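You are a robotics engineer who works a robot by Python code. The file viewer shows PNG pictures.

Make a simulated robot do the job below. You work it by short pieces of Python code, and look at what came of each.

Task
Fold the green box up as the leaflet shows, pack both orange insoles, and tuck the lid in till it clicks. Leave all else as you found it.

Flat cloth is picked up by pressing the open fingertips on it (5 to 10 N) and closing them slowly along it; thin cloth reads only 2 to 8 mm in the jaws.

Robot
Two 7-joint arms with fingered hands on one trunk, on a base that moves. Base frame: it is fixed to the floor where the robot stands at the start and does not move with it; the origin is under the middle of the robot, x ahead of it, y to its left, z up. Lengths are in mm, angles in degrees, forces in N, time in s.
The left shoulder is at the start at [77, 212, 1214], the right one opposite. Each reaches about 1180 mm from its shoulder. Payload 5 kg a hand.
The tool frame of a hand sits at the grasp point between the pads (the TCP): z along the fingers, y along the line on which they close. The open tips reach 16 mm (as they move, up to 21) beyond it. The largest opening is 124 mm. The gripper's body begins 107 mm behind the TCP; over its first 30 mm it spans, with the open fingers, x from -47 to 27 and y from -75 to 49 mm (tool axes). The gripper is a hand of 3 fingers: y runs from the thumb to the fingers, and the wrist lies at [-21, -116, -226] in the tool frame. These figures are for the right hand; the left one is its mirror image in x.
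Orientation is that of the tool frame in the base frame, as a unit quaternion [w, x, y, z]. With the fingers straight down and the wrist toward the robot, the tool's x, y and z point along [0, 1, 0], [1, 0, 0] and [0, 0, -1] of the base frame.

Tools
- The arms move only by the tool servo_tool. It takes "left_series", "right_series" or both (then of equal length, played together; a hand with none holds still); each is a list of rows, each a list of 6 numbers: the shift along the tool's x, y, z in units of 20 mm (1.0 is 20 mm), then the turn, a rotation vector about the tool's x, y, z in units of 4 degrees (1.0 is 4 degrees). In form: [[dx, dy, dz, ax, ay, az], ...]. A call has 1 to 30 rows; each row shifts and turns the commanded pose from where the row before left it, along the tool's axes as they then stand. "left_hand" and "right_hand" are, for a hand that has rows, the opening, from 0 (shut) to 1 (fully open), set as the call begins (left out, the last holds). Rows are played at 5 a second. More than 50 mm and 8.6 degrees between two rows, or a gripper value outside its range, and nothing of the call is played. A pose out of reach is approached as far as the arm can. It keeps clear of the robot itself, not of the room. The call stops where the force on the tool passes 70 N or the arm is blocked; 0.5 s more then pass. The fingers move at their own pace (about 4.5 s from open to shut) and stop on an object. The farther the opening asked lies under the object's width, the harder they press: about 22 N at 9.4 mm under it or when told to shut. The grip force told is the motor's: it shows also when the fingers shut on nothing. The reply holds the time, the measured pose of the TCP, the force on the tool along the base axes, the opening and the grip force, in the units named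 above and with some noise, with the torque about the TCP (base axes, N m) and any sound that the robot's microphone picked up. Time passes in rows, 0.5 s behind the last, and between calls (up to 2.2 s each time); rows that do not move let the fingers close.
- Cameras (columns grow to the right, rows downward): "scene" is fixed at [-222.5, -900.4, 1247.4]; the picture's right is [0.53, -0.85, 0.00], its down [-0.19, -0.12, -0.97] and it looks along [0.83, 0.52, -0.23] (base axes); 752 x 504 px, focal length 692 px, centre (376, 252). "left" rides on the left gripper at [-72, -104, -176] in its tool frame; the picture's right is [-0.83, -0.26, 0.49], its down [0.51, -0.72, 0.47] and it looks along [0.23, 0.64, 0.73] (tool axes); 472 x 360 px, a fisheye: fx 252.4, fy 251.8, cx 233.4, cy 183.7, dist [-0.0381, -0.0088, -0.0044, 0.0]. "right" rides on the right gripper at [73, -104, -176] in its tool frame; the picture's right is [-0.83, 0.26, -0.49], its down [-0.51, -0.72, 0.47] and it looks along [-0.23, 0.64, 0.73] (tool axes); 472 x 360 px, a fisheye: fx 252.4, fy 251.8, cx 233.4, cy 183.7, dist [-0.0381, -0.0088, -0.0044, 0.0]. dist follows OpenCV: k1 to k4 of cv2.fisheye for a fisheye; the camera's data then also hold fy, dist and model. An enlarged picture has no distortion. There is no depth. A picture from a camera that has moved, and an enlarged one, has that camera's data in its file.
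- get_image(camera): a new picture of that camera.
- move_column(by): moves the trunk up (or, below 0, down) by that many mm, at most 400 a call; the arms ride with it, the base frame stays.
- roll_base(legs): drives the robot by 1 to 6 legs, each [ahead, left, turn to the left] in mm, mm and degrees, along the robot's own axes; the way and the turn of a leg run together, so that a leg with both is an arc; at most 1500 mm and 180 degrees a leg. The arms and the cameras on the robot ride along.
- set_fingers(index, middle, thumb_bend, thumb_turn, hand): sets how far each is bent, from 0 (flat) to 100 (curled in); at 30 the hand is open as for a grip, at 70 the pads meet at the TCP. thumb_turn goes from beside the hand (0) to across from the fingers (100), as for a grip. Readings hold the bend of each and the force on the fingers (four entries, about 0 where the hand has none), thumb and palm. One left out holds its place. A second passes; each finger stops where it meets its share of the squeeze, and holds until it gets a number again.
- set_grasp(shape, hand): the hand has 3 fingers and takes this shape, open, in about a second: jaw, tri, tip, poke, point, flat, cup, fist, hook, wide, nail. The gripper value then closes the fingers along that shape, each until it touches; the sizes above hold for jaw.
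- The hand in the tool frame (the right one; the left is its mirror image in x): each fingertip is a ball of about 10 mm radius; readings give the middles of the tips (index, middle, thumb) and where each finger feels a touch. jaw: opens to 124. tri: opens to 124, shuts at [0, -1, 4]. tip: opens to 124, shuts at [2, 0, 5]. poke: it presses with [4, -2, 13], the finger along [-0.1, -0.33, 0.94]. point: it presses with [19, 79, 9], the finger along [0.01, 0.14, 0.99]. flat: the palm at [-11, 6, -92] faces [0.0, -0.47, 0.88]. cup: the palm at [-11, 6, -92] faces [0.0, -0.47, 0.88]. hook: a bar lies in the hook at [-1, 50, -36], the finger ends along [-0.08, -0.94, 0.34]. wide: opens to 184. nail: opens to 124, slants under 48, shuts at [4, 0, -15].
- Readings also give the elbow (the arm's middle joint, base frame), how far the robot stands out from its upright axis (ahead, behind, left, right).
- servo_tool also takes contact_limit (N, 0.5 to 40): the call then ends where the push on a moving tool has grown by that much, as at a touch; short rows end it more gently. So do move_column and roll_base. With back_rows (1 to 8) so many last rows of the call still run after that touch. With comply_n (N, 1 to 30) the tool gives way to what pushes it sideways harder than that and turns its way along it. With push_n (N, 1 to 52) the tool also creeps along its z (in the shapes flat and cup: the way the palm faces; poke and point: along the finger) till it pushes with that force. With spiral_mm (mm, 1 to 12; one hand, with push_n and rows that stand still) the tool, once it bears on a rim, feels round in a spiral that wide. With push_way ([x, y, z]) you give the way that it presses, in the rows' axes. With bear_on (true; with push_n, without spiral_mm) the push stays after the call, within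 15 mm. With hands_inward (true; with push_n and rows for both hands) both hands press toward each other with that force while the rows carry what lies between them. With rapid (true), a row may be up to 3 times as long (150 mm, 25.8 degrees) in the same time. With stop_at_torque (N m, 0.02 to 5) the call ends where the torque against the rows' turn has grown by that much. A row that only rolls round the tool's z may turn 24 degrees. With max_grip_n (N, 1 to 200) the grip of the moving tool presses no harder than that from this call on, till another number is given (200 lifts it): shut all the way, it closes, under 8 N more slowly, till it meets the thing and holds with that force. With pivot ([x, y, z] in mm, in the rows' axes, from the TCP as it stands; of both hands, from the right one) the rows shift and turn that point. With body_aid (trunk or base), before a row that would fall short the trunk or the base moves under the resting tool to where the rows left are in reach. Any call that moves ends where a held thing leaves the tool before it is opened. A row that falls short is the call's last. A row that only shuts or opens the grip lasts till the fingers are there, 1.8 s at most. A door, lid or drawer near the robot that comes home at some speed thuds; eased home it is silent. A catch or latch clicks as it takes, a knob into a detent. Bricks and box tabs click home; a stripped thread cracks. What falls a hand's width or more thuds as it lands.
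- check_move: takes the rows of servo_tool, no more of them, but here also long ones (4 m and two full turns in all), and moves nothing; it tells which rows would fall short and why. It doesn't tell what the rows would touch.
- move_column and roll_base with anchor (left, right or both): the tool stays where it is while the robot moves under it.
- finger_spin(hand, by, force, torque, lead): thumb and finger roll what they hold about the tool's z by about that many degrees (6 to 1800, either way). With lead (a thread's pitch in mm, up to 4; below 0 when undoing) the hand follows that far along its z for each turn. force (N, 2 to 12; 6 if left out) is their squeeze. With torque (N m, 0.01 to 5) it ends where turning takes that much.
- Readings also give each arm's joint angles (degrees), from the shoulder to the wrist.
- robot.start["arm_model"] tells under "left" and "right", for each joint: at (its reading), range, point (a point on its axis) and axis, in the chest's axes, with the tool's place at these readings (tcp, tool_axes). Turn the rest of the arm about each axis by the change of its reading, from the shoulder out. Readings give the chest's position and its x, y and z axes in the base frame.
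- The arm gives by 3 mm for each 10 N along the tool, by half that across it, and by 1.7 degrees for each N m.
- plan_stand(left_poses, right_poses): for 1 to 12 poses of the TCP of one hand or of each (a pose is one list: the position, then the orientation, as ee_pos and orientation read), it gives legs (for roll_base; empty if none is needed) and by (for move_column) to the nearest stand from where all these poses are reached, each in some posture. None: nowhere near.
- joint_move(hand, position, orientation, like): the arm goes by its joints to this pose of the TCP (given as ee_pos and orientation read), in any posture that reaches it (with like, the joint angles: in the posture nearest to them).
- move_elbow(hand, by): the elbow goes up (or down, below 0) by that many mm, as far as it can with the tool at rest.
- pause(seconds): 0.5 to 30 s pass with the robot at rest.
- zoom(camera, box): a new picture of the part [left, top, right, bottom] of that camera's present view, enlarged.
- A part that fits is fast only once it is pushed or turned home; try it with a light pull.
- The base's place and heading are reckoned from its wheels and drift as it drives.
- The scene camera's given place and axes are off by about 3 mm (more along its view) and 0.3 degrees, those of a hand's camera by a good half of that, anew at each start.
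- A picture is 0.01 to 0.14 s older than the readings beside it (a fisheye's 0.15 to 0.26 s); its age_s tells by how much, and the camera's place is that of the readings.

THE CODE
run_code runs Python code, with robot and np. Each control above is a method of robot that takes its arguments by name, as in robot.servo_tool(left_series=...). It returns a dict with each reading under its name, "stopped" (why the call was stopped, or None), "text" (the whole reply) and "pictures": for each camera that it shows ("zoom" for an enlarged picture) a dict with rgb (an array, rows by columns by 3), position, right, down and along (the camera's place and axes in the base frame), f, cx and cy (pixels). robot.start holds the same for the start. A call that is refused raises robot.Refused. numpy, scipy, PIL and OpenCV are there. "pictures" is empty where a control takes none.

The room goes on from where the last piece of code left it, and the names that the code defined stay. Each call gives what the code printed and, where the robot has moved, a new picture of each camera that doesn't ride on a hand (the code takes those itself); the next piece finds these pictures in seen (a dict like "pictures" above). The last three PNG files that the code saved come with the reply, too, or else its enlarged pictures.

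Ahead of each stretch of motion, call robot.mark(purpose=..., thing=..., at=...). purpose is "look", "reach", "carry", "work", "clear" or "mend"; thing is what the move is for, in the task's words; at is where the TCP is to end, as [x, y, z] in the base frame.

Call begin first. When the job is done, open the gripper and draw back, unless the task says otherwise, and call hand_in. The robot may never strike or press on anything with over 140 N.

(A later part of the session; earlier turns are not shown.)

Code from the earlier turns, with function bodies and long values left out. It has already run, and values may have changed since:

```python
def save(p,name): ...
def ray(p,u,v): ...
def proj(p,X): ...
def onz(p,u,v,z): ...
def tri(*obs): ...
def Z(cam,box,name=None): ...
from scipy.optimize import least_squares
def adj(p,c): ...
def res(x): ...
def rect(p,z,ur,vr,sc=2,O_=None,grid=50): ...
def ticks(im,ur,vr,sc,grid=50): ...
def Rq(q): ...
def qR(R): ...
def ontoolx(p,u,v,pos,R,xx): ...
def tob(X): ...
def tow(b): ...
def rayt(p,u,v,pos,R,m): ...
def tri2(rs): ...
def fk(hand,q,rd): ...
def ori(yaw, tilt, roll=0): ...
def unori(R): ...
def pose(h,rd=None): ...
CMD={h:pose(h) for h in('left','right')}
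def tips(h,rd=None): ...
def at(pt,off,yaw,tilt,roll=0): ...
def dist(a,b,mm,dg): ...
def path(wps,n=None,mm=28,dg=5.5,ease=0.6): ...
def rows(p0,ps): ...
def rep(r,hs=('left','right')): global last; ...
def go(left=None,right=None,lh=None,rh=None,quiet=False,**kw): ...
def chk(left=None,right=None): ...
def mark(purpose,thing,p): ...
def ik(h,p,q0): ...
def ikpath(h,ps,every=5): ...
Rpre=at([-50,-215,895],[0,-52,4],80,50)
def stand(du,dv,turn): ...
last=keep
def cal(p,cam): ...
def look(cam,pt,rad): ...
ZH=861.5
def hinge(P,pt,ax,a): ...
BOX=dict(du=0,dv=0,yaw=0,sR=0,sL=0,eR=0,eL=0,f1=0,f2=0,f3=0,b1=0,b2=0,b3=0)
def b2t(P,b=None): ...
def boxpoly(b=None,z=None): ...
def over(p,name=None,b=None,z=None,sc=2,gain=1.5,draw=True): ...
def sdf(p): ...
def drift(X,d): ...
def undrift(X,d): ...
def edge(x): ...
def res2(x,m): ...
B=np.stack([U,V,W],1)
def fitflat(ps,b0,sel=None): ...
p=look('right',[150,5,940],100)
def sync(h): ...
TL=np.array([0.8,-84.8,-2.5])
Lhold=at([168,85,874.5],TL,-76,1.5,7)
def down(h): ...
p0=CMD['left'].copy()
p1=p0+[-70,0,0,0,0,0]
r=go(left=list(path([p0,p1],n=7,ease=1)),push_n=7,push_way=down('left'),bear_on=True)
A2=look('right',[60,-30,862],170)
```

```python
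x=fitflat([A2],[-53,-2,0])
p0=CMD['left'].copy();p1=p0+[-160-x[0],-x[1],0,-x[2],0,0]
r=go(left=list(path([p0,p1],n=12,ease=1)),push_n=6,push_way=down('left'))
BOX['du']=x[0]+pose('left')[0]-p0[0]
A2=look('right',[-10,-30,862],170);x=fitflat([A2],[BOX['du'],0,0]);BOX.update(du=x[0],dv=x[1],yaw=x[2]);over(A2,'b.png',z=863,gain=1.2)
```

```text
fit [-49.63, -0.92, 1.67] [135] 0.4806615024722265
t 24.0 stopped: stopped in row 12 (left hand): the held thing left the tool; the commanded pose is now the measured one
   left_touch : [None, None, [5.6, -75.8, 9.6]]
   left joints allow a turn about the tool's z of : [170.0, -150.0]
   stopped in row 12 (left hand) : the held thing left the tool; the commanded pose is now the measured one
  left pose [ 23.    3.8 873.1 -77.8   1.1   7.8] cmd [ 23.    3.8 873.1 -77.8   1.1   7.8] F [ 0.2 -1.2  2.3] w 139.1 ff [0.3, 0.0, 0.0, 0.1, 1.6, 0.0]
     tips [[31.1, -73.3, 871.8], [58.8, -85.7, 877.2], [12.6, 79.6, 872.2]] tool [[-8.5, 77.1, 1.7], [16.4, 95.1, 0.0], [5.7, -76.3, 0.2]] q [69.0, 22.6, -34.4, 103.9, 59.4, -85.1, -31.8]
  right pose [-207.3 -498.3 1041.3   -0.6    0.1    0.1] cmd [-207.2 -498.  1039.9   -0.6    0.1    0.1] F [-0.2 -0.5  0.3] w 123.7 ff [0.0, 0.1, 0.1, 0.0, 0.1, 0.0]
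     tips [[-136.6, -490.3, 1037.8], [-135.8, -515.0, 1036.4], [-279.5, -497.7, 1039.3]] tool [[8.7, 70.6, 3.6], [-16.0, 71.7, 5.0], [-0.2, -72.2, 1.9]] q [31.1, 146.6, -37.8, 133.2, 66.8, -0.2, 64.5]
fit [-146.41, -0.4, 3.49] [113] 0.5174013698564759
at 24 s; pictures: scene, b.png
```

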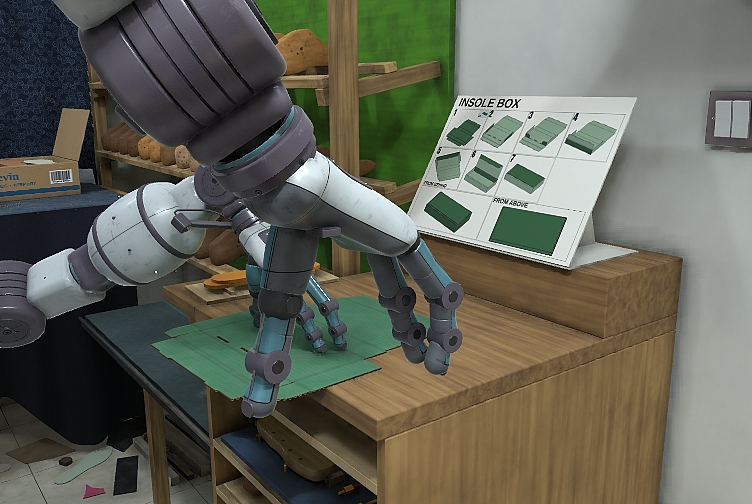

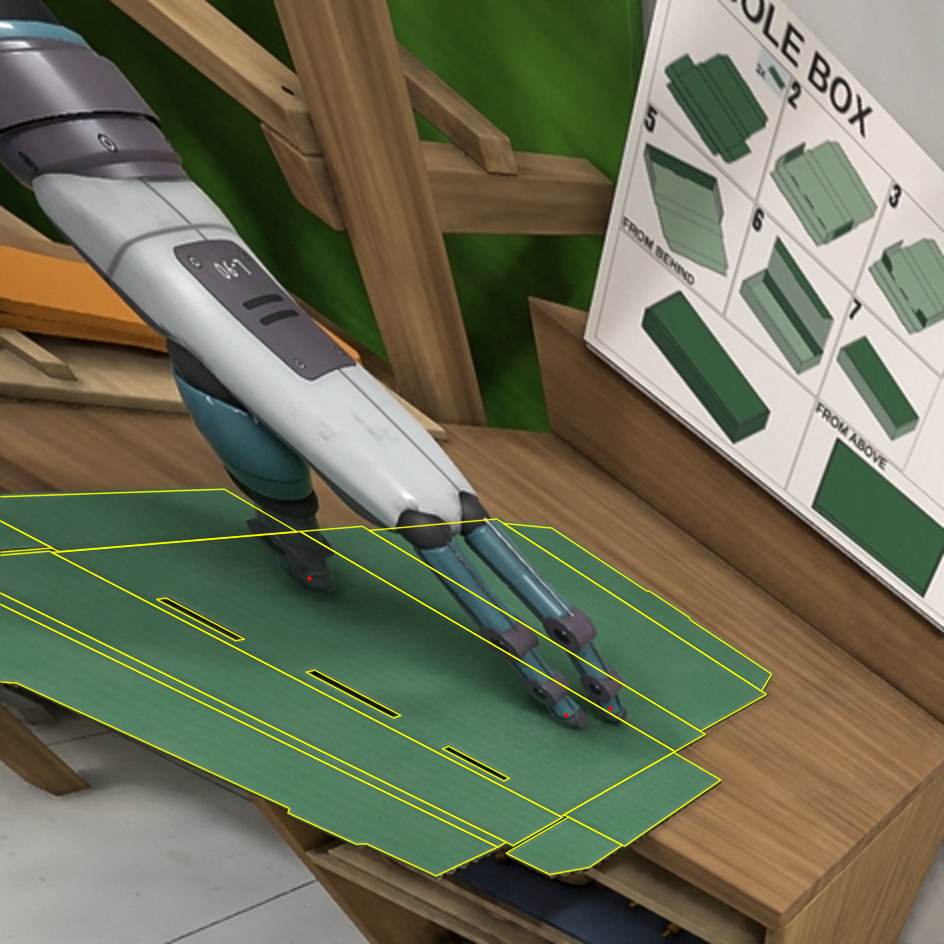

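```python
p0=CMD['left'].copy();p1=p0+[0,0,-3,0,-1.1,0];p2=p1+[-16,0,0,-4.5,0,0]
r=go(left=list(path([p0,p1],n=2))+list(path([p1,p2],n=5,ease=1)))
A2=look('right',[-10,-30,862],170);x=fitflat([A2],[-159,0,0]);BOX.update(du=x[0],dv=x[1],yaw=x[2]);over(A2,'b.png',z=863,gain=1.2)
for seed in([80,60,-80,110,0,-40,0],[60,40,-40,110,50,-70,-20],[50,70,-50,110,90,-40,-60],[48,18,0,105,95,-85,-57]):
    q,e=ik('right',Rpre,seed);print(q,e,tob(fk('right',q,last)[2][3]))
```

```text
t 25.8 stopped: None
   left_touch : [[-8.7, 76.2, 9.3], None, [5.2, -75.6, 9.3]]
   left joints allow a turn about the tool's z of : [160.0, -150.0]
  left pose [  7.8   3.9 872.4 -81.8   0.6   7.7] cmd [  7.    3.8 870.1 -82.3   0.    7.8] F [ 2.8 -0.3  7.6] w 138.2 ff [6.4, 0.1, 0.0, 0.0, 1.8, 0.0]
     tips [[11.5, -73.0, 871.2], [37.2, -87.9, 875.7], [2.6, 80.2, 872.1]] tool [[-7.3, 76.7, 1.1], [16.4, 95.1, 0.0], [5.7, -76.3, 0.2]] q [68.7, 23.3, -34.9, 105.1, 61.7, -86.2, -34.3]
  right pose [-207.6 -498.2 1041.3   -0.6    0.1    0.1] cmd [-207.2 -498.  1039.9   -0.6    0.1    0.1] F [0.5 0.7 0. ] w 123.7 ff [0.1, 0.1, 0.0, 0.0, 0.0, 0.0]
     tips [[-136.9, -490.2, 1037.8], [-136.1, -514.9, 1036.4], [-279.8, -497.6, 1039.3]] tool [[8.7, 70.6, 3.6], [-16.0, 71.7, 5.0], [-0.2, -72.2, 1.9]] q [31.1, 146.6, -37.8, 133.2, 66.8, -0.2, 64.5]
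fit [-161.3, 0.78, 0.21] [112] 0.48704763317114574
[ 99.   68.4 -92.  101.6   2.   46.9  67.2] 0.014085334412985371 [-428.7 -640.7 1141.2]
[ 45.1  25.6   4.8 101.6 108.8 -82.5 -60.6] 0.00863693668889023 [-470.  -418.   810.6]
[ 49.8  50.9 -21.5 101.6 134.9 -58.9 -75.9] 0.00709868234546942 [-483.1 -571.5  934.1]
[ 45.8  20.3   9.3 101.6 104.4 -87.9 -59. ] 0.0011773765620754796 [-460.2 -380.3  796.7]
at 26 s; pictures: scene, b.png
```

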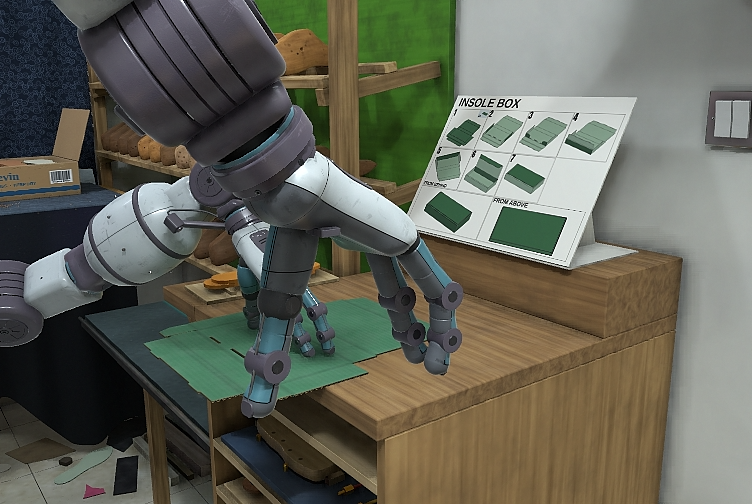

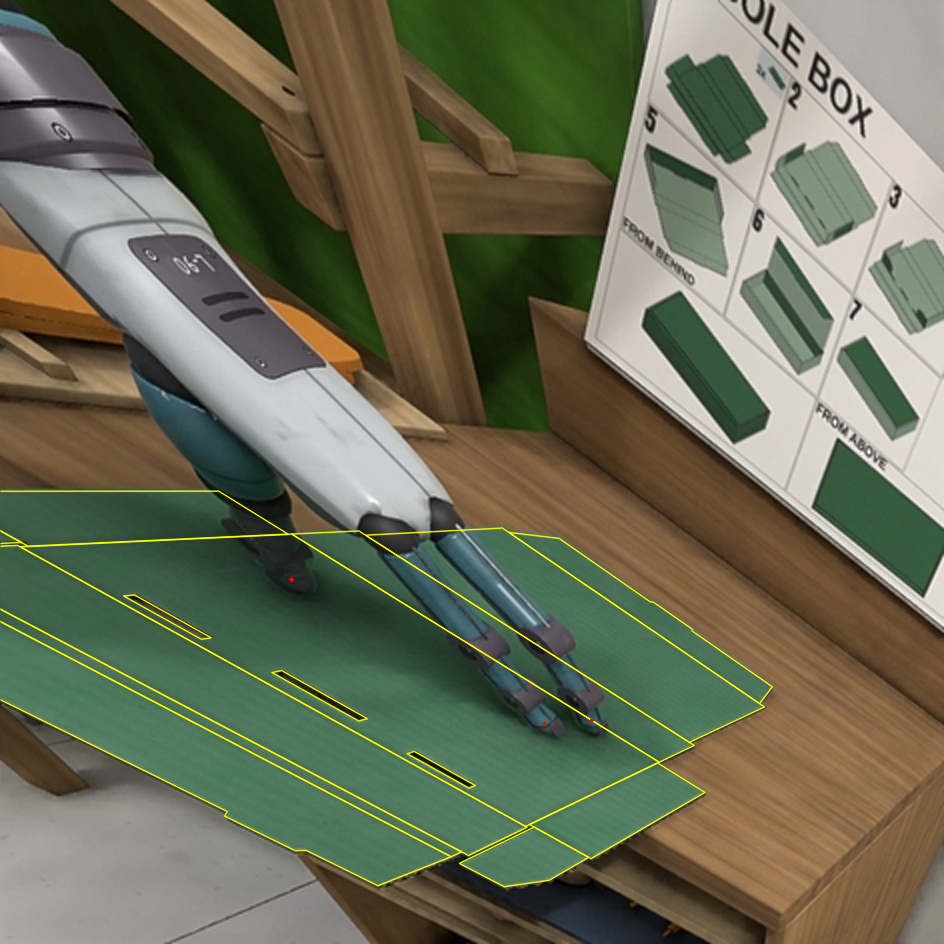

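```python
def handpts(h,p,ft=None):
    s=1 if h=='right' else -1
    ft=np.array(last[h+'_fingertips'] if ft is None else ft,float)*([s,1,1] if ft is None else [1,1,1]); I,M,T=ft
    segs=[]
    def rot(base,ref,tip,pts):
        a=np.arctan2(*(tip-base)[[1,2]])-np.arctan2(*(np.array(ref)-base)[[1,2]]);return hinge(pts,base,[-1,0,0],np.degrees(a))
    b=np.array([7,-37,-114.]);m,ip=rot(b,[0,-72,2],T,[[3,-52,-63],[1,-65,-22]]);segs+=[(b,m,19),(m,ip,12.5),(ip,T,10.5)]
    b=np.array([12,35,-98.]);m,ip=rot(b,[9,71,4],I,[[11,54,-45],[10,65,-14]]);segs+=[(b,m,11),(m,I,10)]
    b=np.array([-21,37,-97.]);m,ip=rot(b,[-16,72,5],M,[[-19,77,-50],[-17,80,-13]]);segs+=[(b,m,11),(m,ip,11),(ip,M,10)]
    segs+=[([10,30,-102],[0,-55,-148],18),([-20,30,-102],[-25,-55,-148],20),([-21,-72,-165],[-21,-90,-190],42),([-51,-116,-226],[9,-116,-226],55),([20,-85,-175],[76,-115,-188],12),([74,-110,-182],[78,-120,-192],22)]
    P=[];r=[]
    for a,b,rr in segs:
        for t in np.linspace(0,1,8): P.append(np.array(a,float)*(1-t)+np.array(b,float)*t);r.append(rr)
    return p[:3]+(np.array(P)*[s,1,1])@ori(*p[3:]).T,np.array(r)
def jaw(w): y=w/2+10; return [[8.5,y,5],[-16,y,5],[0,-y,4]]
def clear(pl,pr,fl=None,fr=None):
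    A,ra=handpts('left',pl,fl);Bq,rb=handpts('right',pr,fr)
    D=np.linalg.norm(A[:,None]-Bq[None],axis=2)-ra[:,None]-rb[None];i=np.unravel_index(D.argmin(),D.shape);return round(float(D.min())),int(i[0]//8),int(i[1]//8)
T50=[0,-35,4]
for s_,h_,t_ in((41,-18,50),(29,12,45),(12,30,35),(-6,30,28)):
    print(clear(pose('left'),at([-52,-131-s_,861.5+h_],T50,90,t_),fr=jaw(50)))
for tgt in(np.array([-100,-290,985,80,45,0.]),at([-60,-215,900],T50,90,50)):
    q1,e=ik('right',tgt,[50,55,-25,105,130,-55,-72]);print(tgt,q1,e)
    q0=np.array(last['right_joint angles'])
    for t in np.linspace(0,1,7):
        a,R,pts=fk('right',q0+(q1-q0)*t,last);print(tob(a).round(0),unori(B.T@R).round(0),tob(pts[3]).round(0))
```

```text
(53, 4, 6)
(43, 3, 6)
(23, 3, 6)
(9, 3, 6)
[-100. -290.  985.   80.   45.    0.] [ 40.4  64.1 -10.2 105.5 142.6 -64.  -76.3] 0.0033822762357014484
[-207. -497. 1040.] [-1.  0.  0.] [-610. -489. 1602.]
[-170. -507. 1006.] [ 5.  1. -2.] [-614. -572. 1527.]
[-147. -494.  970.] [13. -1. -0.] [-614. -634. 1434.]
[-131. -457.  943.] [25. -1.  5.] [-606. -673. 1330.]
[-119. -402.  933.] [42.  7. 11.] [-593. -686. 1220.]
[-109. -342.  947.] [63. 23. 11.] [-573. -674. 1112.]
[-100. -290.  985.] [80. 45.  0.] [-548. -636. 1011.]
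[ -60.  -195.6  929.4   90.    50.     0. ] [ 53.5  49.7 -24.1  96.2 138.  -70.9 -79.3] 0.003082924402899369
[-207. -497. 1040.] [-1.  0.  0.] [-610. -489. 1602.]
[-170. -528. 1000.] [ 3.  1. -2.] [-626. -585. 1510.]
[-144. -524.  948.] [10. -1.  1.] [-626. -651. 1396.]
[-122. -478.  901.] [23. -1.  7.] [-607. -684. 1270.]
[-100. -397.  876.] [43.  7. 15.] [-571. -679. 1144.]
[ -78. -297.  885.] [69. 26. 15.] [-521. -638. 1029.]
[ -60. -196.  929.] [90. 50.  0.] [-462. -564.  936.]
at 26 s; pictures: none, as the robot has not moved
```

```python
tgt=np.array([-100,-290,985,80,45,0.]);q1,e=ik('right',tgt,[50,55,-25,105,130,-55,-72])
Rp=at([-52,-193,868],T50,90,50)
mark('reach','right side wall of the green box',Rp)
r=robot.joint_move(hand='right',position=tow(tgt[:3]).tolist(),orientation=[float(a) for a in qR(B@ori(*tgt[3:]))],like=q1.tolist());rep(r,('right',));sync('right')
go(right=path([CMD['right'],Rp+[-3,-12,22,0,0,0],Rp],n=11),rh=50/124)
A=look('scene',[-50,-150,890],85);over(A,'a.png',z=863,sc=1.4)
A=look('right',[-50,-150,870],60);over(A,'b.png',z=863,gain=1.2)
```

```text
t 31.1 stopped: None
   left_touch : [[-12.9, 72.5, 11.3], None, [4.8, -77.6, 10.0]]
  right pose [-100.9 -290.3  985.4   79.9   45.1   -0.1] cmd [-207.2 -498.  1039.9   -0.6    0.1    0.1] F [-0.3 -0.6  0. ] w 123.7 ff [0.0, 0.0, 0.0, 0.0, 0.1, 0.0]
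     tips [[-100.3, -237.2, 1032.8], [-75.7, -239.8, 1032.6], [-109.4, -339.3, 933.0]] tool [[8.7, 70.6, 3.6], [-16.0, 71.7, 5.0], [-0.2, -72.2, 1.9]] q [39.4, 61.7, -7.3, 105.7, 139.7, -65.3, -74.0]
t 33.7 stopped: None
   left_touch : [[-13.6, 71.2, 10.3], None, [4.6, -77.2, 9.6]]
   right joints allow a turn about the tool's z of : [60.0, -120.0]
  left pose [  5.7  -0.4 873.8 -81.8   1.1   7.5] cmd [  7.    3.8 870.1 -82.3   0.    7.8] F [ 0.8 -3.2  9.3] w 134.3 ff [8.3, 0.0, 0.0, 0.0, 1.3, 0.0]
     tips [[4.8, -73.6, 869.3], [35.1, -92.3, 877.8], [0.7, 76.6, 873.1]] tool [[-11.8, 72.2, 4.4], [16.4, 95.1, 0.0], [5.9, -77.0, 0.0]] q [68.5, 23.2, -34.6, 105.1, 62.2, -85.9, -34.4]
  right pose [ -50.6 -173.9  897.6   90.2   50.     0. ] cmd [ -52.  -173.6  897.4   90.    50.     0. ] F [-0.1 -0.4 -0.5] w 48.8 ff [0.1, 0.0, 0.0, 0.0, 0.0, 0.0]
     tips [[-58.7, -147.7, 921.1], [-36.1, -148.0, 920.1], [-50.7, -193.3, 867.8]] tool [[8.0, 34.9, 5.0], [-14.6, 33.9, 5.4], [0.1, -35.3, 4.3]] q [52.6, 44.6, -23.0, 94.0, 133.0, -72.3, -79.2]
at 34 s; pictures: scene, a.png, b.png
```

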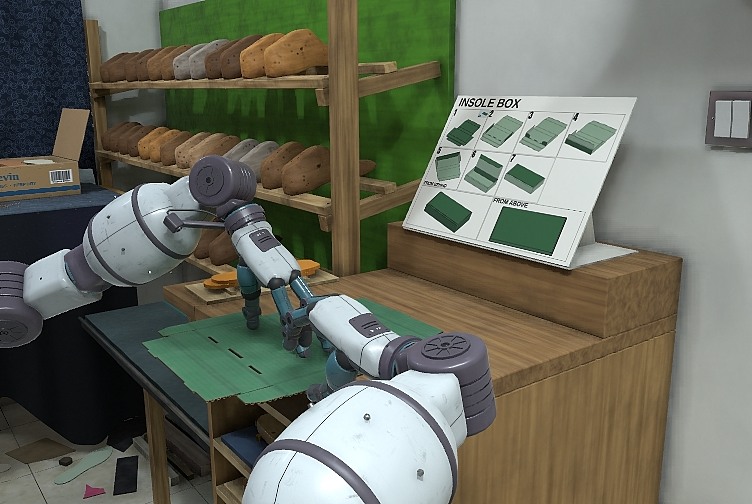

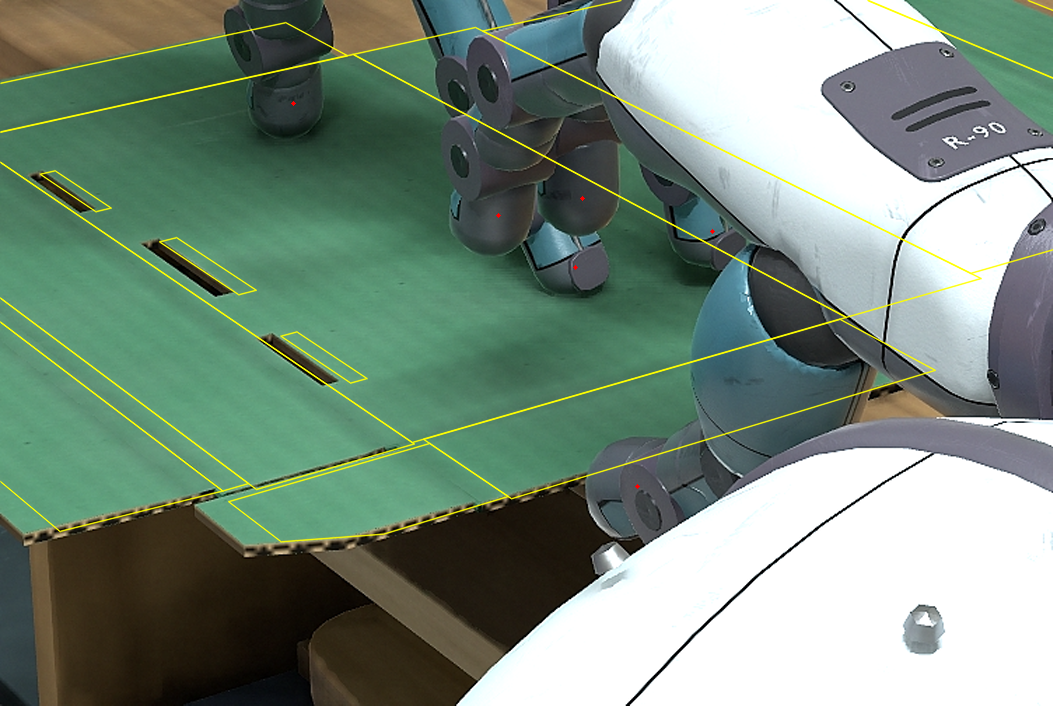

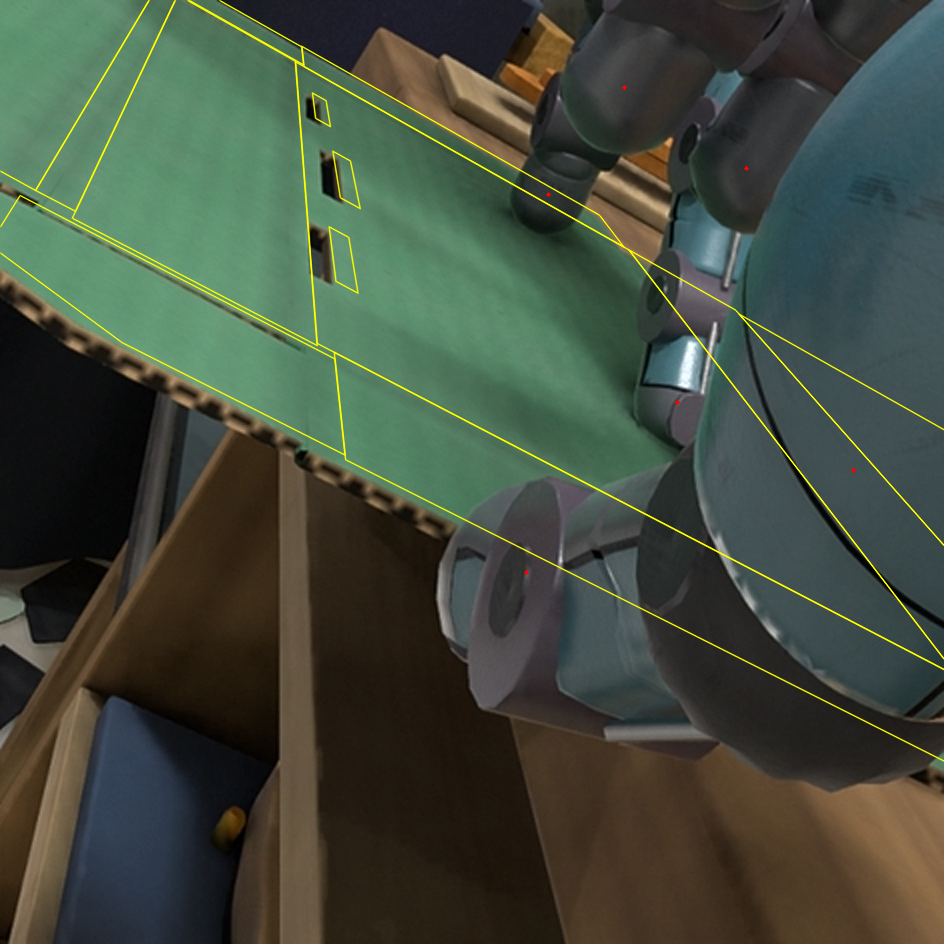

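```python
As=look('scene',[-50,-150,890],85)
for uv,ref in(((30,175),(91,92)),((142,245),(95,23.5)),((233,295),(100,-23.5)),((260,339),(91,-55)),((339,381),(95.5,-92)),((195,503),(37,-135)),((244,546),(37,-161))):
    print(ref,tob(onz(As,uv[0]/1.4,uv[1]/1.4,863))[:2]-ref)
Al=look('left',[-60,-60,862],100)
x=fitflat([Al,look('scene',[-60,0,862],120)],[-166,-2,0]);BOX.update(du=x[0],dv=x[1],yaw=x[2])
print('edge',tob(onz(A,290/2,460/2,860)),tob(onz(A,535/2,900/2,860)),tob(onz(A,513/2,725/2,860)))
def wallball(th,alpha,r=29,L=41,rb=10):
    t=np.radians(th);a=np.radians(max(alpha,th))
    return L*np.array([np.cos(t),np.sin(t)])+1.5*np.array([np.sin(t),-np.cos(t)])-(L-r)*np.array([np.cos(a),np.sin(a)])+rb*np.array([np.sin(a),-np.cos(a)])
def sidepose(sg,th,ub=115,r=29):
    tilt=np.interp(th,[0,45,90,130],[50,46,36,28]);s,h=wallball(th,48,r)
    return at(b2t([ub,sg*(132+s),ZH+h]),T50,-sg*np.interp(th,[0,130],[90,97])+BOX['yaw'],tilt)
mark('work','right side wall of the green box',sidepose(-1,110))
p0=sidepose(-1,0)
w=list(path([CMD['right'],p0+[0,-12,3,0,0,0],p0+[0,0,-2,0,0,0]],n=5))+[sidepose(-1,t) for t in(4,12,20,28,36,42,45)]
go(right=w)
BOX['sR']=45
over(look('left',[-50,-130,880],80),'a.png',gain=1.2);over(look('right',[-60,-150,880],60),'b.png',gain=1.2);
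```

```text
(91, 92) [-164.3    1.1]
(95, 23.5) [-166.2    0.8]
(100, -23.5) [-167.6    0.8]
(91, -55) [-166.2    1.6]
(95.5, -92) [-167.2    3. ]
(37, -135) [-167.3    4. ]
(37, -161) [-168.3    3.1]
fit [-166.14, 2.14, -0.91] [20 71] 1.1902815028252027
edge [ -77.9 -173.2  860. ] [ -53.8 -243.7  860. ] [ -51.2 -214.2  860. ]
t 36.6 stopped: None
   left_touch : [[-4.5, 73.4, 10.6], None, [4.2, -76.6, 9.4]]
   right_touch : [None, None, [-1.0, -28.3, 2.6]]
   right joints allow a turn about the tool's z of : [60.0, -120.0]
  left pose [  5.1   2.4 873.  -82.4   0.9   7.5] cmd [  7.    3.8 870.1 -82.3   0.    7.8] F [-3.4  1.1  8.2] w 135.6 ff [4.9, 0.1, 0.0, 0.0, 3.4, 0.1]
     tips [[11.7, -71.2, 870.7], [33.6, -89.8, 876.6], [0.7, 79.7, 873.0]] tool [[-3.5, 73.8, 3.0], [16.4, 95.1, 0.0], [5.8, -77.2, -0.4]] q [68.7, 23.3, -34.8, 105.1, 62.4, -86.4, -34.8]
  right pose [ -54.6 -136.5  902.8   91.9   46.     0.3] cmd [ -54.3 -137.3  901.8   91.5   46.     0. ] F [ 0.6 -3.4 -4.4] w 51.3 ff [0.0, 0.1, 0.0, 0.1, 4.7, 0.1]
     tips [[-63.4, -108.9, 924.5], [-40.8, -108.6, 923.4], [-52.8, -160.5, 873.7]] tool [[8.0, 34.9, 5.0], [-14.6, 33.9, 5.4], [-1.1, -37.6, 2.9]] q [55.6, 43.9, -26.6, 97.0, 128.5, -70.2, -74.8]
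at 37 s; pictures: scene, a.png, b.png
```

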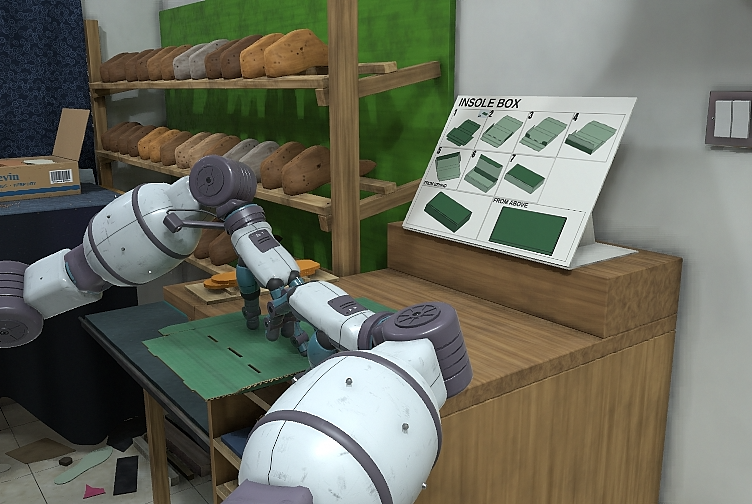

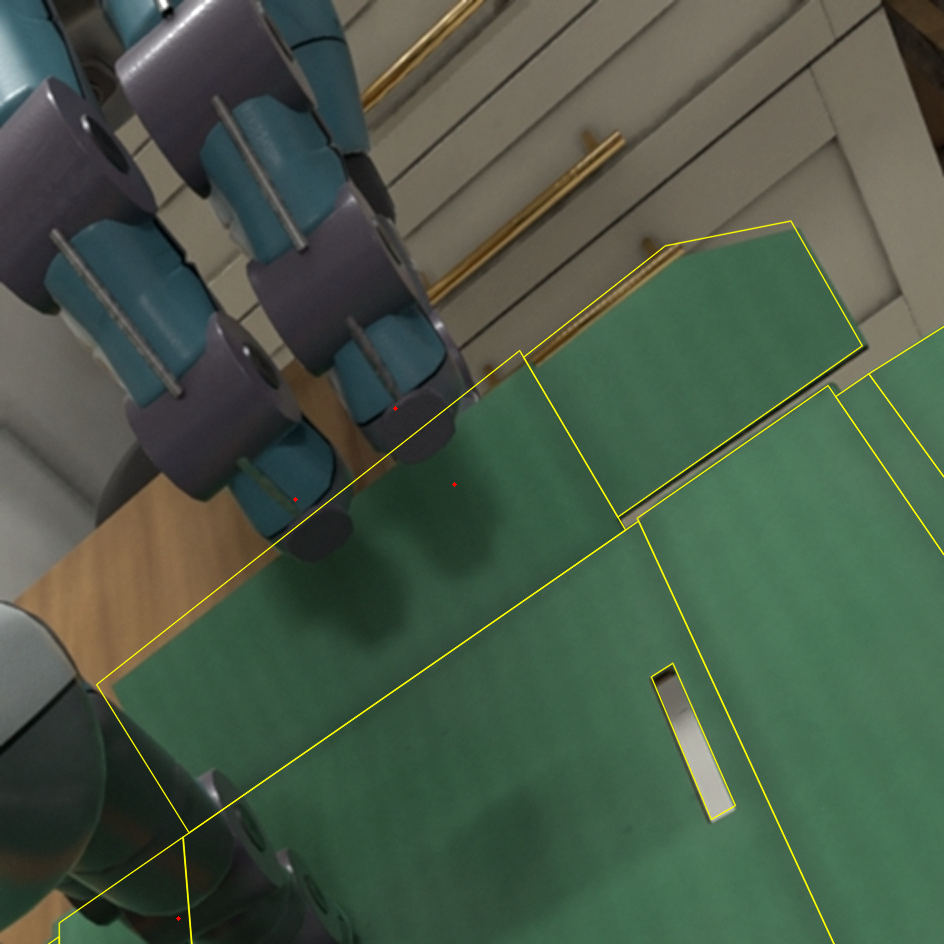

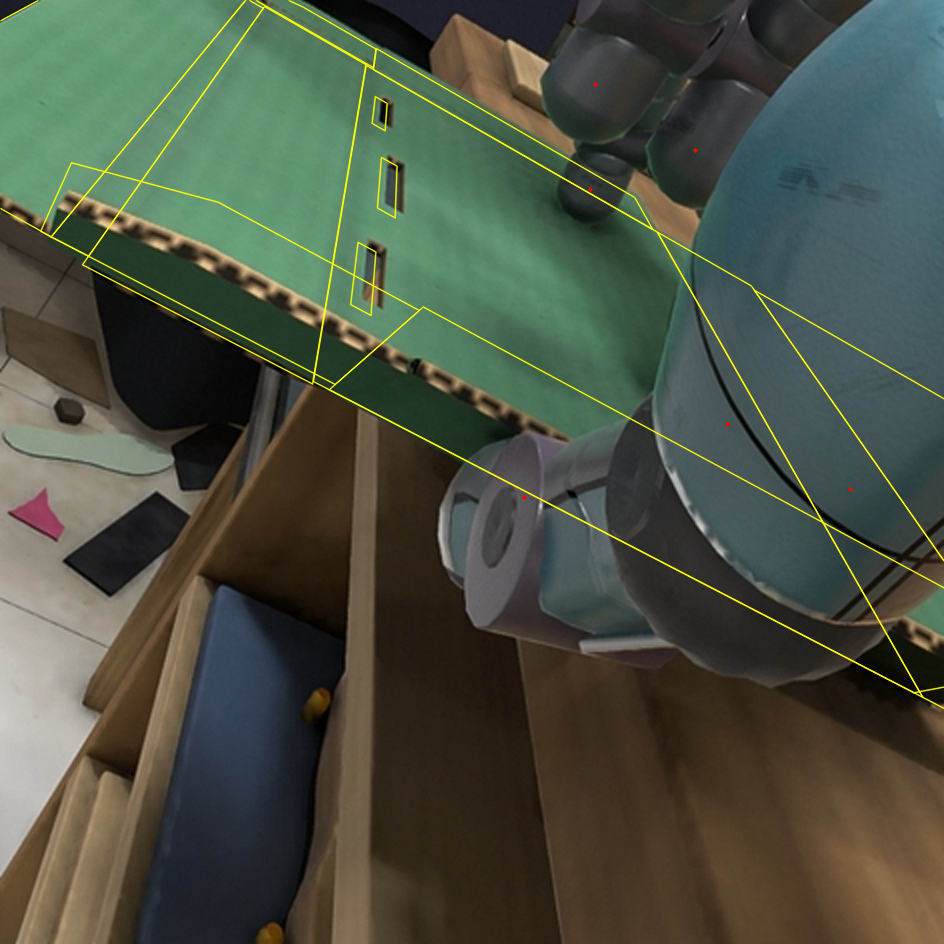

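```python
ths=[52,60,68,76,84,92,100,107,112,115]
pl=CMD['left']+[0,0,-2.5,0,0,0]
go(right=[sidepose(-1,t) for t in ths],left=[pl]*len(ths))
BOX['sR']=105
over(look('left',[-50,-130,880],80),'a.png',gain=1.2);over(look('right',[-70,-130,880],60),'b.png',gain=1.2);
print(clear(pose('left'),pose('right')))
```

```text
t 39.1 stopped: None
   left_touch : [[-7.8, 74.7, 9.1], None, [4.9, -76.0, 9.3]]
   right_touch : [None, None, [-0.7, -28.1, 10.0]]
   left joints allow a turn about the tool's z of : [160.0, -150.0]
   right joints allow a turn about the tool's z of : [200.0, -130.0]
  left pose [  5.5   3.3 872.1 -82.2   0.6   7.6] cmd [  7.    3.8 867.6 -82.3   0.    7.8] F [-1.1  1.8 11.5] w 137.2 ff [7.4, 0.0, 0.1, 0.0, 4.2, 0.0]
     tips [[10.2, -73.2, 869.6], [34.4, -88.7, 875.3], [-0.3, 79.1, 871.5]] tool [[-6.1, 76.4, 2.6], [16.4, 95.1, 0.0], [4.4, -75.9, 0.4]] q [68.6, 23.3, -34.9, 105.0, 62.0, -86.2, -34.7]
  right pose [ -55.7 -100.6  916.    95.3   30.8    0.2] cmd [-55.8 -99.6 914.1  95.3  31.    0. ] F [ 0.4 -3.  -0.1] w 49.6 ff [0.0, 0.0, 0.0, 0.0, 3.0, 0.1]
     tips [[-66.7, -69.0, 929.6], [-44.1, -67.5, 928.6], [-54.4, -129.0, 895.8]] tool [[8.0, 34.9, 5.0], [-14.6, 33.9, 5.4], [1.2, -34.7, 2.9]] q [66.2, 44.4, -36.0, 101.6, 115.9, -70.8, -62.8]
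(15, 3, 6)
at 39 s; pictures: scene, a.png, b.png
```

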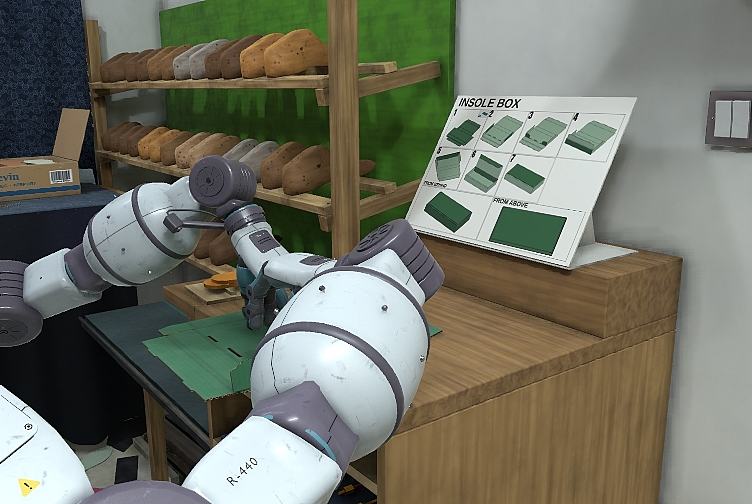

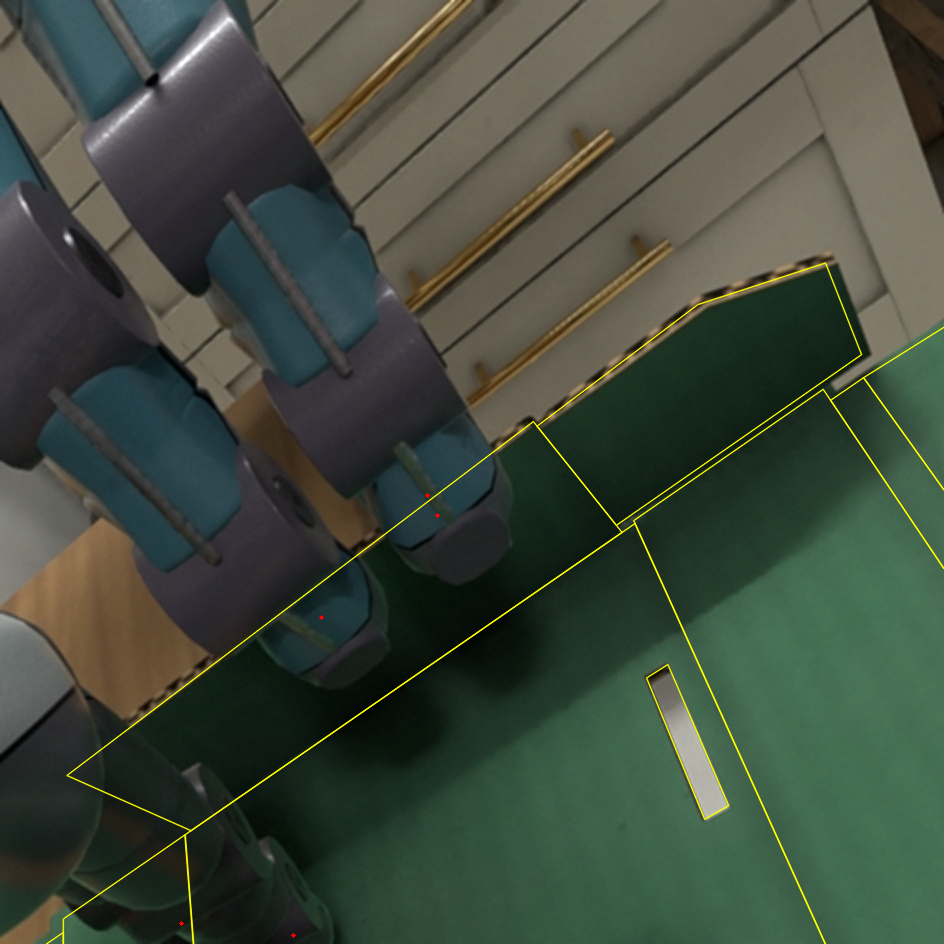

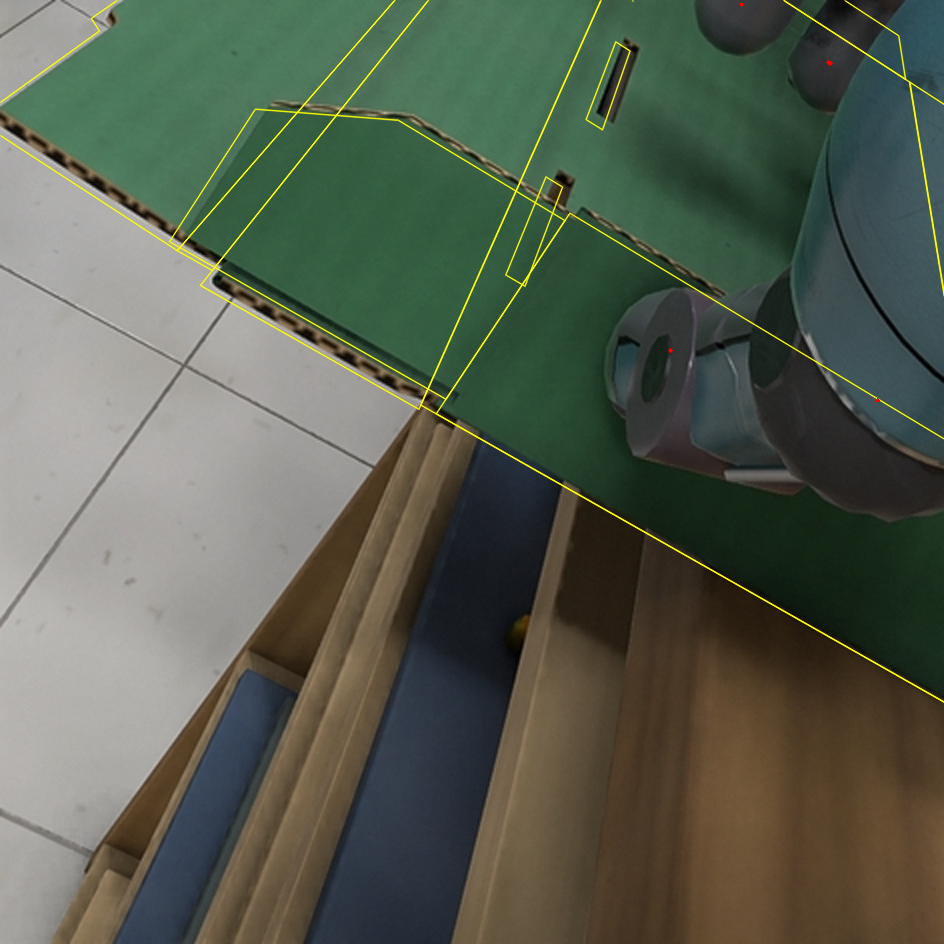

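```python
pe=at(b2t([100,-160,888]),T50,88,30)
mark('reach','right ear of the green box',pe)
go(right=path([CMD['right'],pe],n=4))
BOX['sR']=80
Al=look('left',[-50,-130,880],80);Ar=look('right',[-70,-130,880],60)
over(Al,'a.png',gain=1.2);over(Ar,'b.png',gain=1.2);
```

```text
t 41.1 stopped: None
   left_touch : [[-6.7, 76.1, 8.6], None, [4.4, -76.2, 7.9]]
   right joints allow a turn about the tool's z of : [190.0, -140.0]
  left pose [  5.4   3.2 872.1 -82.2   0.5   7.6] cmd [  7.    3.8 867.6 -82.3   0.    7.8] F [-0.7  2.9 11.4] w 137.2 ff [7.0, 0.0, 0.1, 0.0, 4.1, 0.0]
     tips [[10.1, -73.3, 869.4], [34.4, -88.8, 875.1], [-0.4, 79.0, 871.6]] tool [[-6.1, 76.4, 2.6], [16.4, 95.1, 0.0], [4.4, -75.9, 0.4]] q [68.7, 23.3, -34.9, 105.0, 62.0, -86.3, -34.6]
  right pose [ -68.4 -128.3  909.2   88.1   29.8    0.2] cmd [ -67.7 -128.8  909.    88.    30.     0. ] F [ 0.3 -0.4  0.3] w 48.0 ff [0.0, 0.1, 0.0, 0.1, 0.2, 0.0]
     tips [[-75.3, -95.2, 922.2], [-52.7, -96.6, 921.3], [-69.0, -158.0, 887.8]] tool [[8.0, 34.9, 5.0], [-14.6, 33.9, 5.4], [-0.4, -36.4, 3.8]] q [61.3, 49.5, -33.1, 106.5, 114.2, -64.6, -59.7]
at 41 s; pictures: scene, a.png, b.png
```

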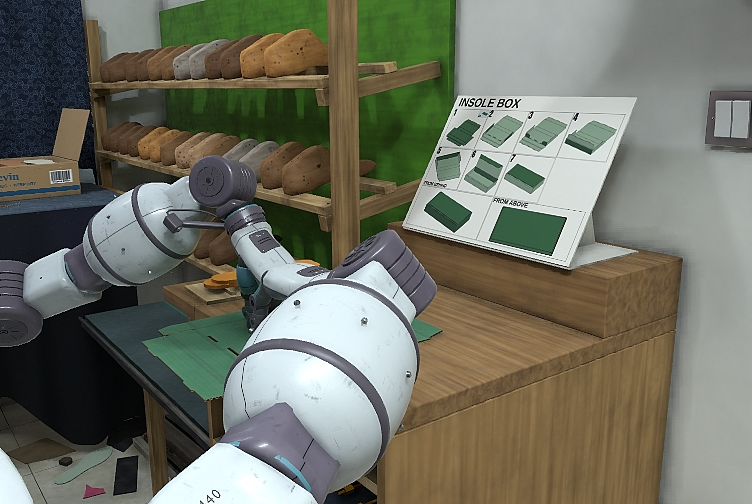

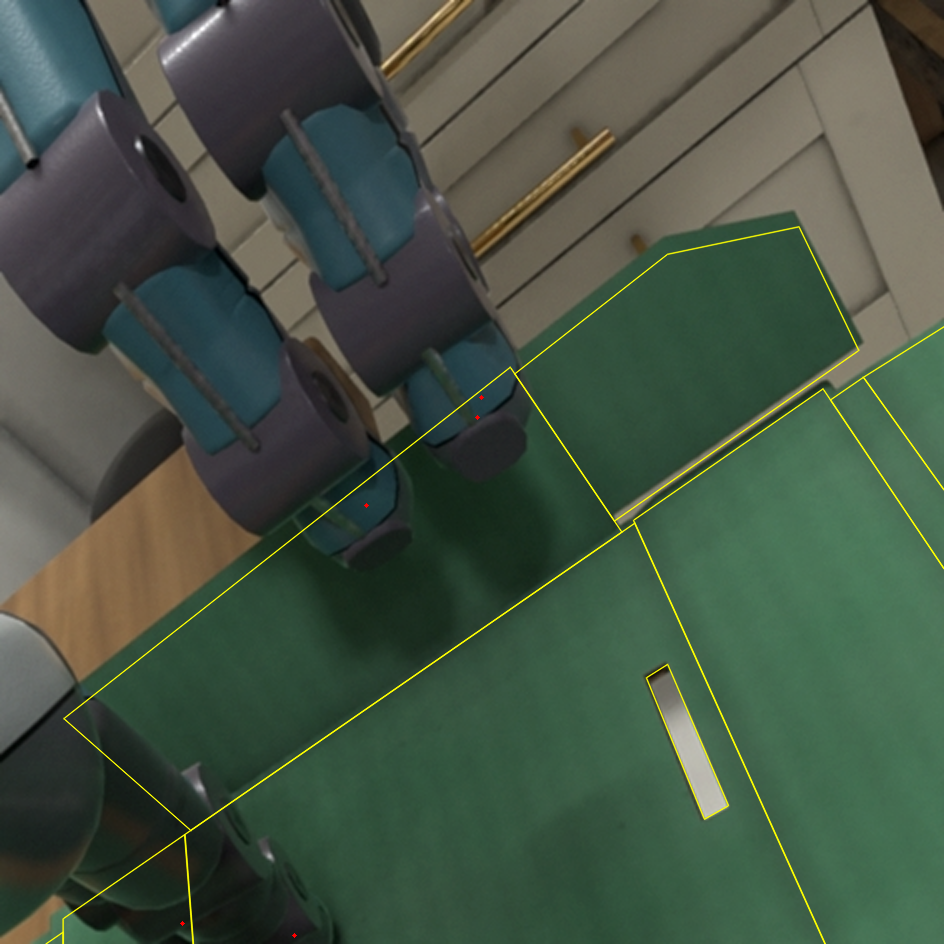

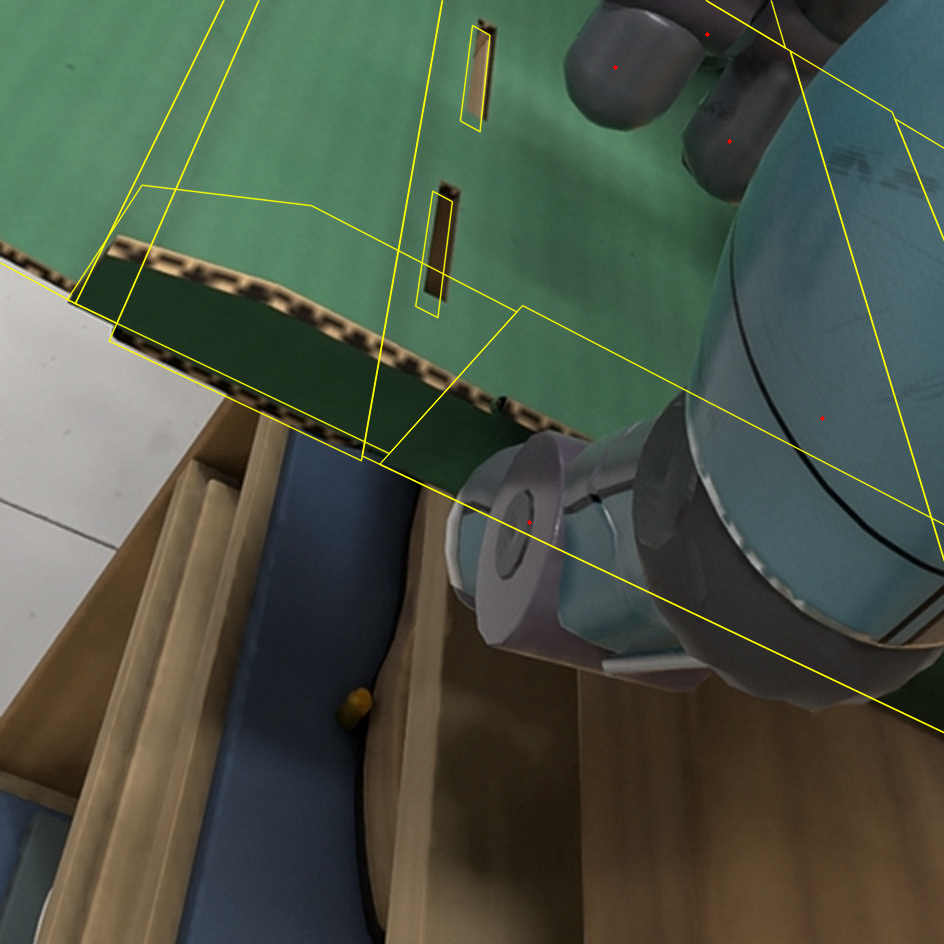

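```python
def fitbox(obs,free,sc=2,upd=True):
    def f(x):
        b={**BOX,**dict(zip(free,x))};Pp=boxpoly(b)
        return np.concatenate([(proj(p,tow(Pp[k][i]))[0]-np.array(uv)/sc)*((tow(Pp[k][i])-p['position'])@p['along'])/p['f'] for p,uv,k,i in obs])
    s=least_squares(f,[BOX[k] for k in free]);print(dict(zip(free,s.x.round(1).tolist())),'res mm',s.fun)
    if upd: BOX.update(zip(free,s.x))
BOX['du']=-165.3;BOX['dv']=2.5
fitbox([(Ar,(502,403),'sideR',3),(Ar,(114,243),'earR',2),(Al,(797,212),'earR',2)],['sR','eR'])
mark('reach','green box',CMD['left']+[0,22,0,0,0,0])
c=CMD['left'].copy()
go(left=path([c,c+[0,2,12,0,0,0],c+[1,20,12,0,0,0],c+[1,22,6,0,0,0],c+[1,22,0,0,0,0]],n=7))
Al=look('left',[-50,-100,880],80);over(Al,'a.png',gain=1.2);
```

```text
{'sR': 58.5, 'eR': 1.2} res mm [-0.  -0.1  0.5 -0.  -2.3  1.8]
t 42.1 stopped: stopped in row 4 (left hand): the held thing left the tool; the commanded pose is now the measured one
   left joints allow a turn about the tool's z of : [160.0, -150.0]
   stopped in row 4 (left hand) : the held thing left the tool; the commanded pose is now the measured one
  left pose [  7.6  14.8 879.7 -82.2   0.2   7.6] cmd [  7.6  14.8 879.7 -82.2   0.2   7.6] F [0.9 0.1 0. ] w 138.6 ff [0.0, 0.0, 0.0, 0.0, 0.0, 0.1]
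     tips [[8.4, -63.0, 876.3], [36.5, -77.3, 882.1], [1.7, 90.6, 879.7]] tool [[-10.1, 77.1, 2.3], [16.4, 95.1, 0.0], [4.4, -75.9, 0.4]] q [69.3, 24.0, -34.4, 105.2, 62.8, -87.2, -34.5]
  right pose [ -67.3 -128.1  907.9   88.2   29.7    0.3] cmd [ -67.7 -128.8  909.    88.    30.     0. ] F [-0.9  0.6  0. ] w 50.0 ff [0.1, 0.0, 0.0, 0.1, 0.2, 0.0]
     tips [[-74.2, -95.0, 920.9], [-51.6, -96.4, 919.9], [-68.4, -157.1, 887.6]] tool [[8.0, 34.9, 5.0], [-14.6, 33.9, 5.4], [0.1, -35.3, 3.2]] q [61.3, 49.5, -33.2, 106.5, 114.1, -64.6, -59.7]
at 42 s; pictures: scene, a.png
```

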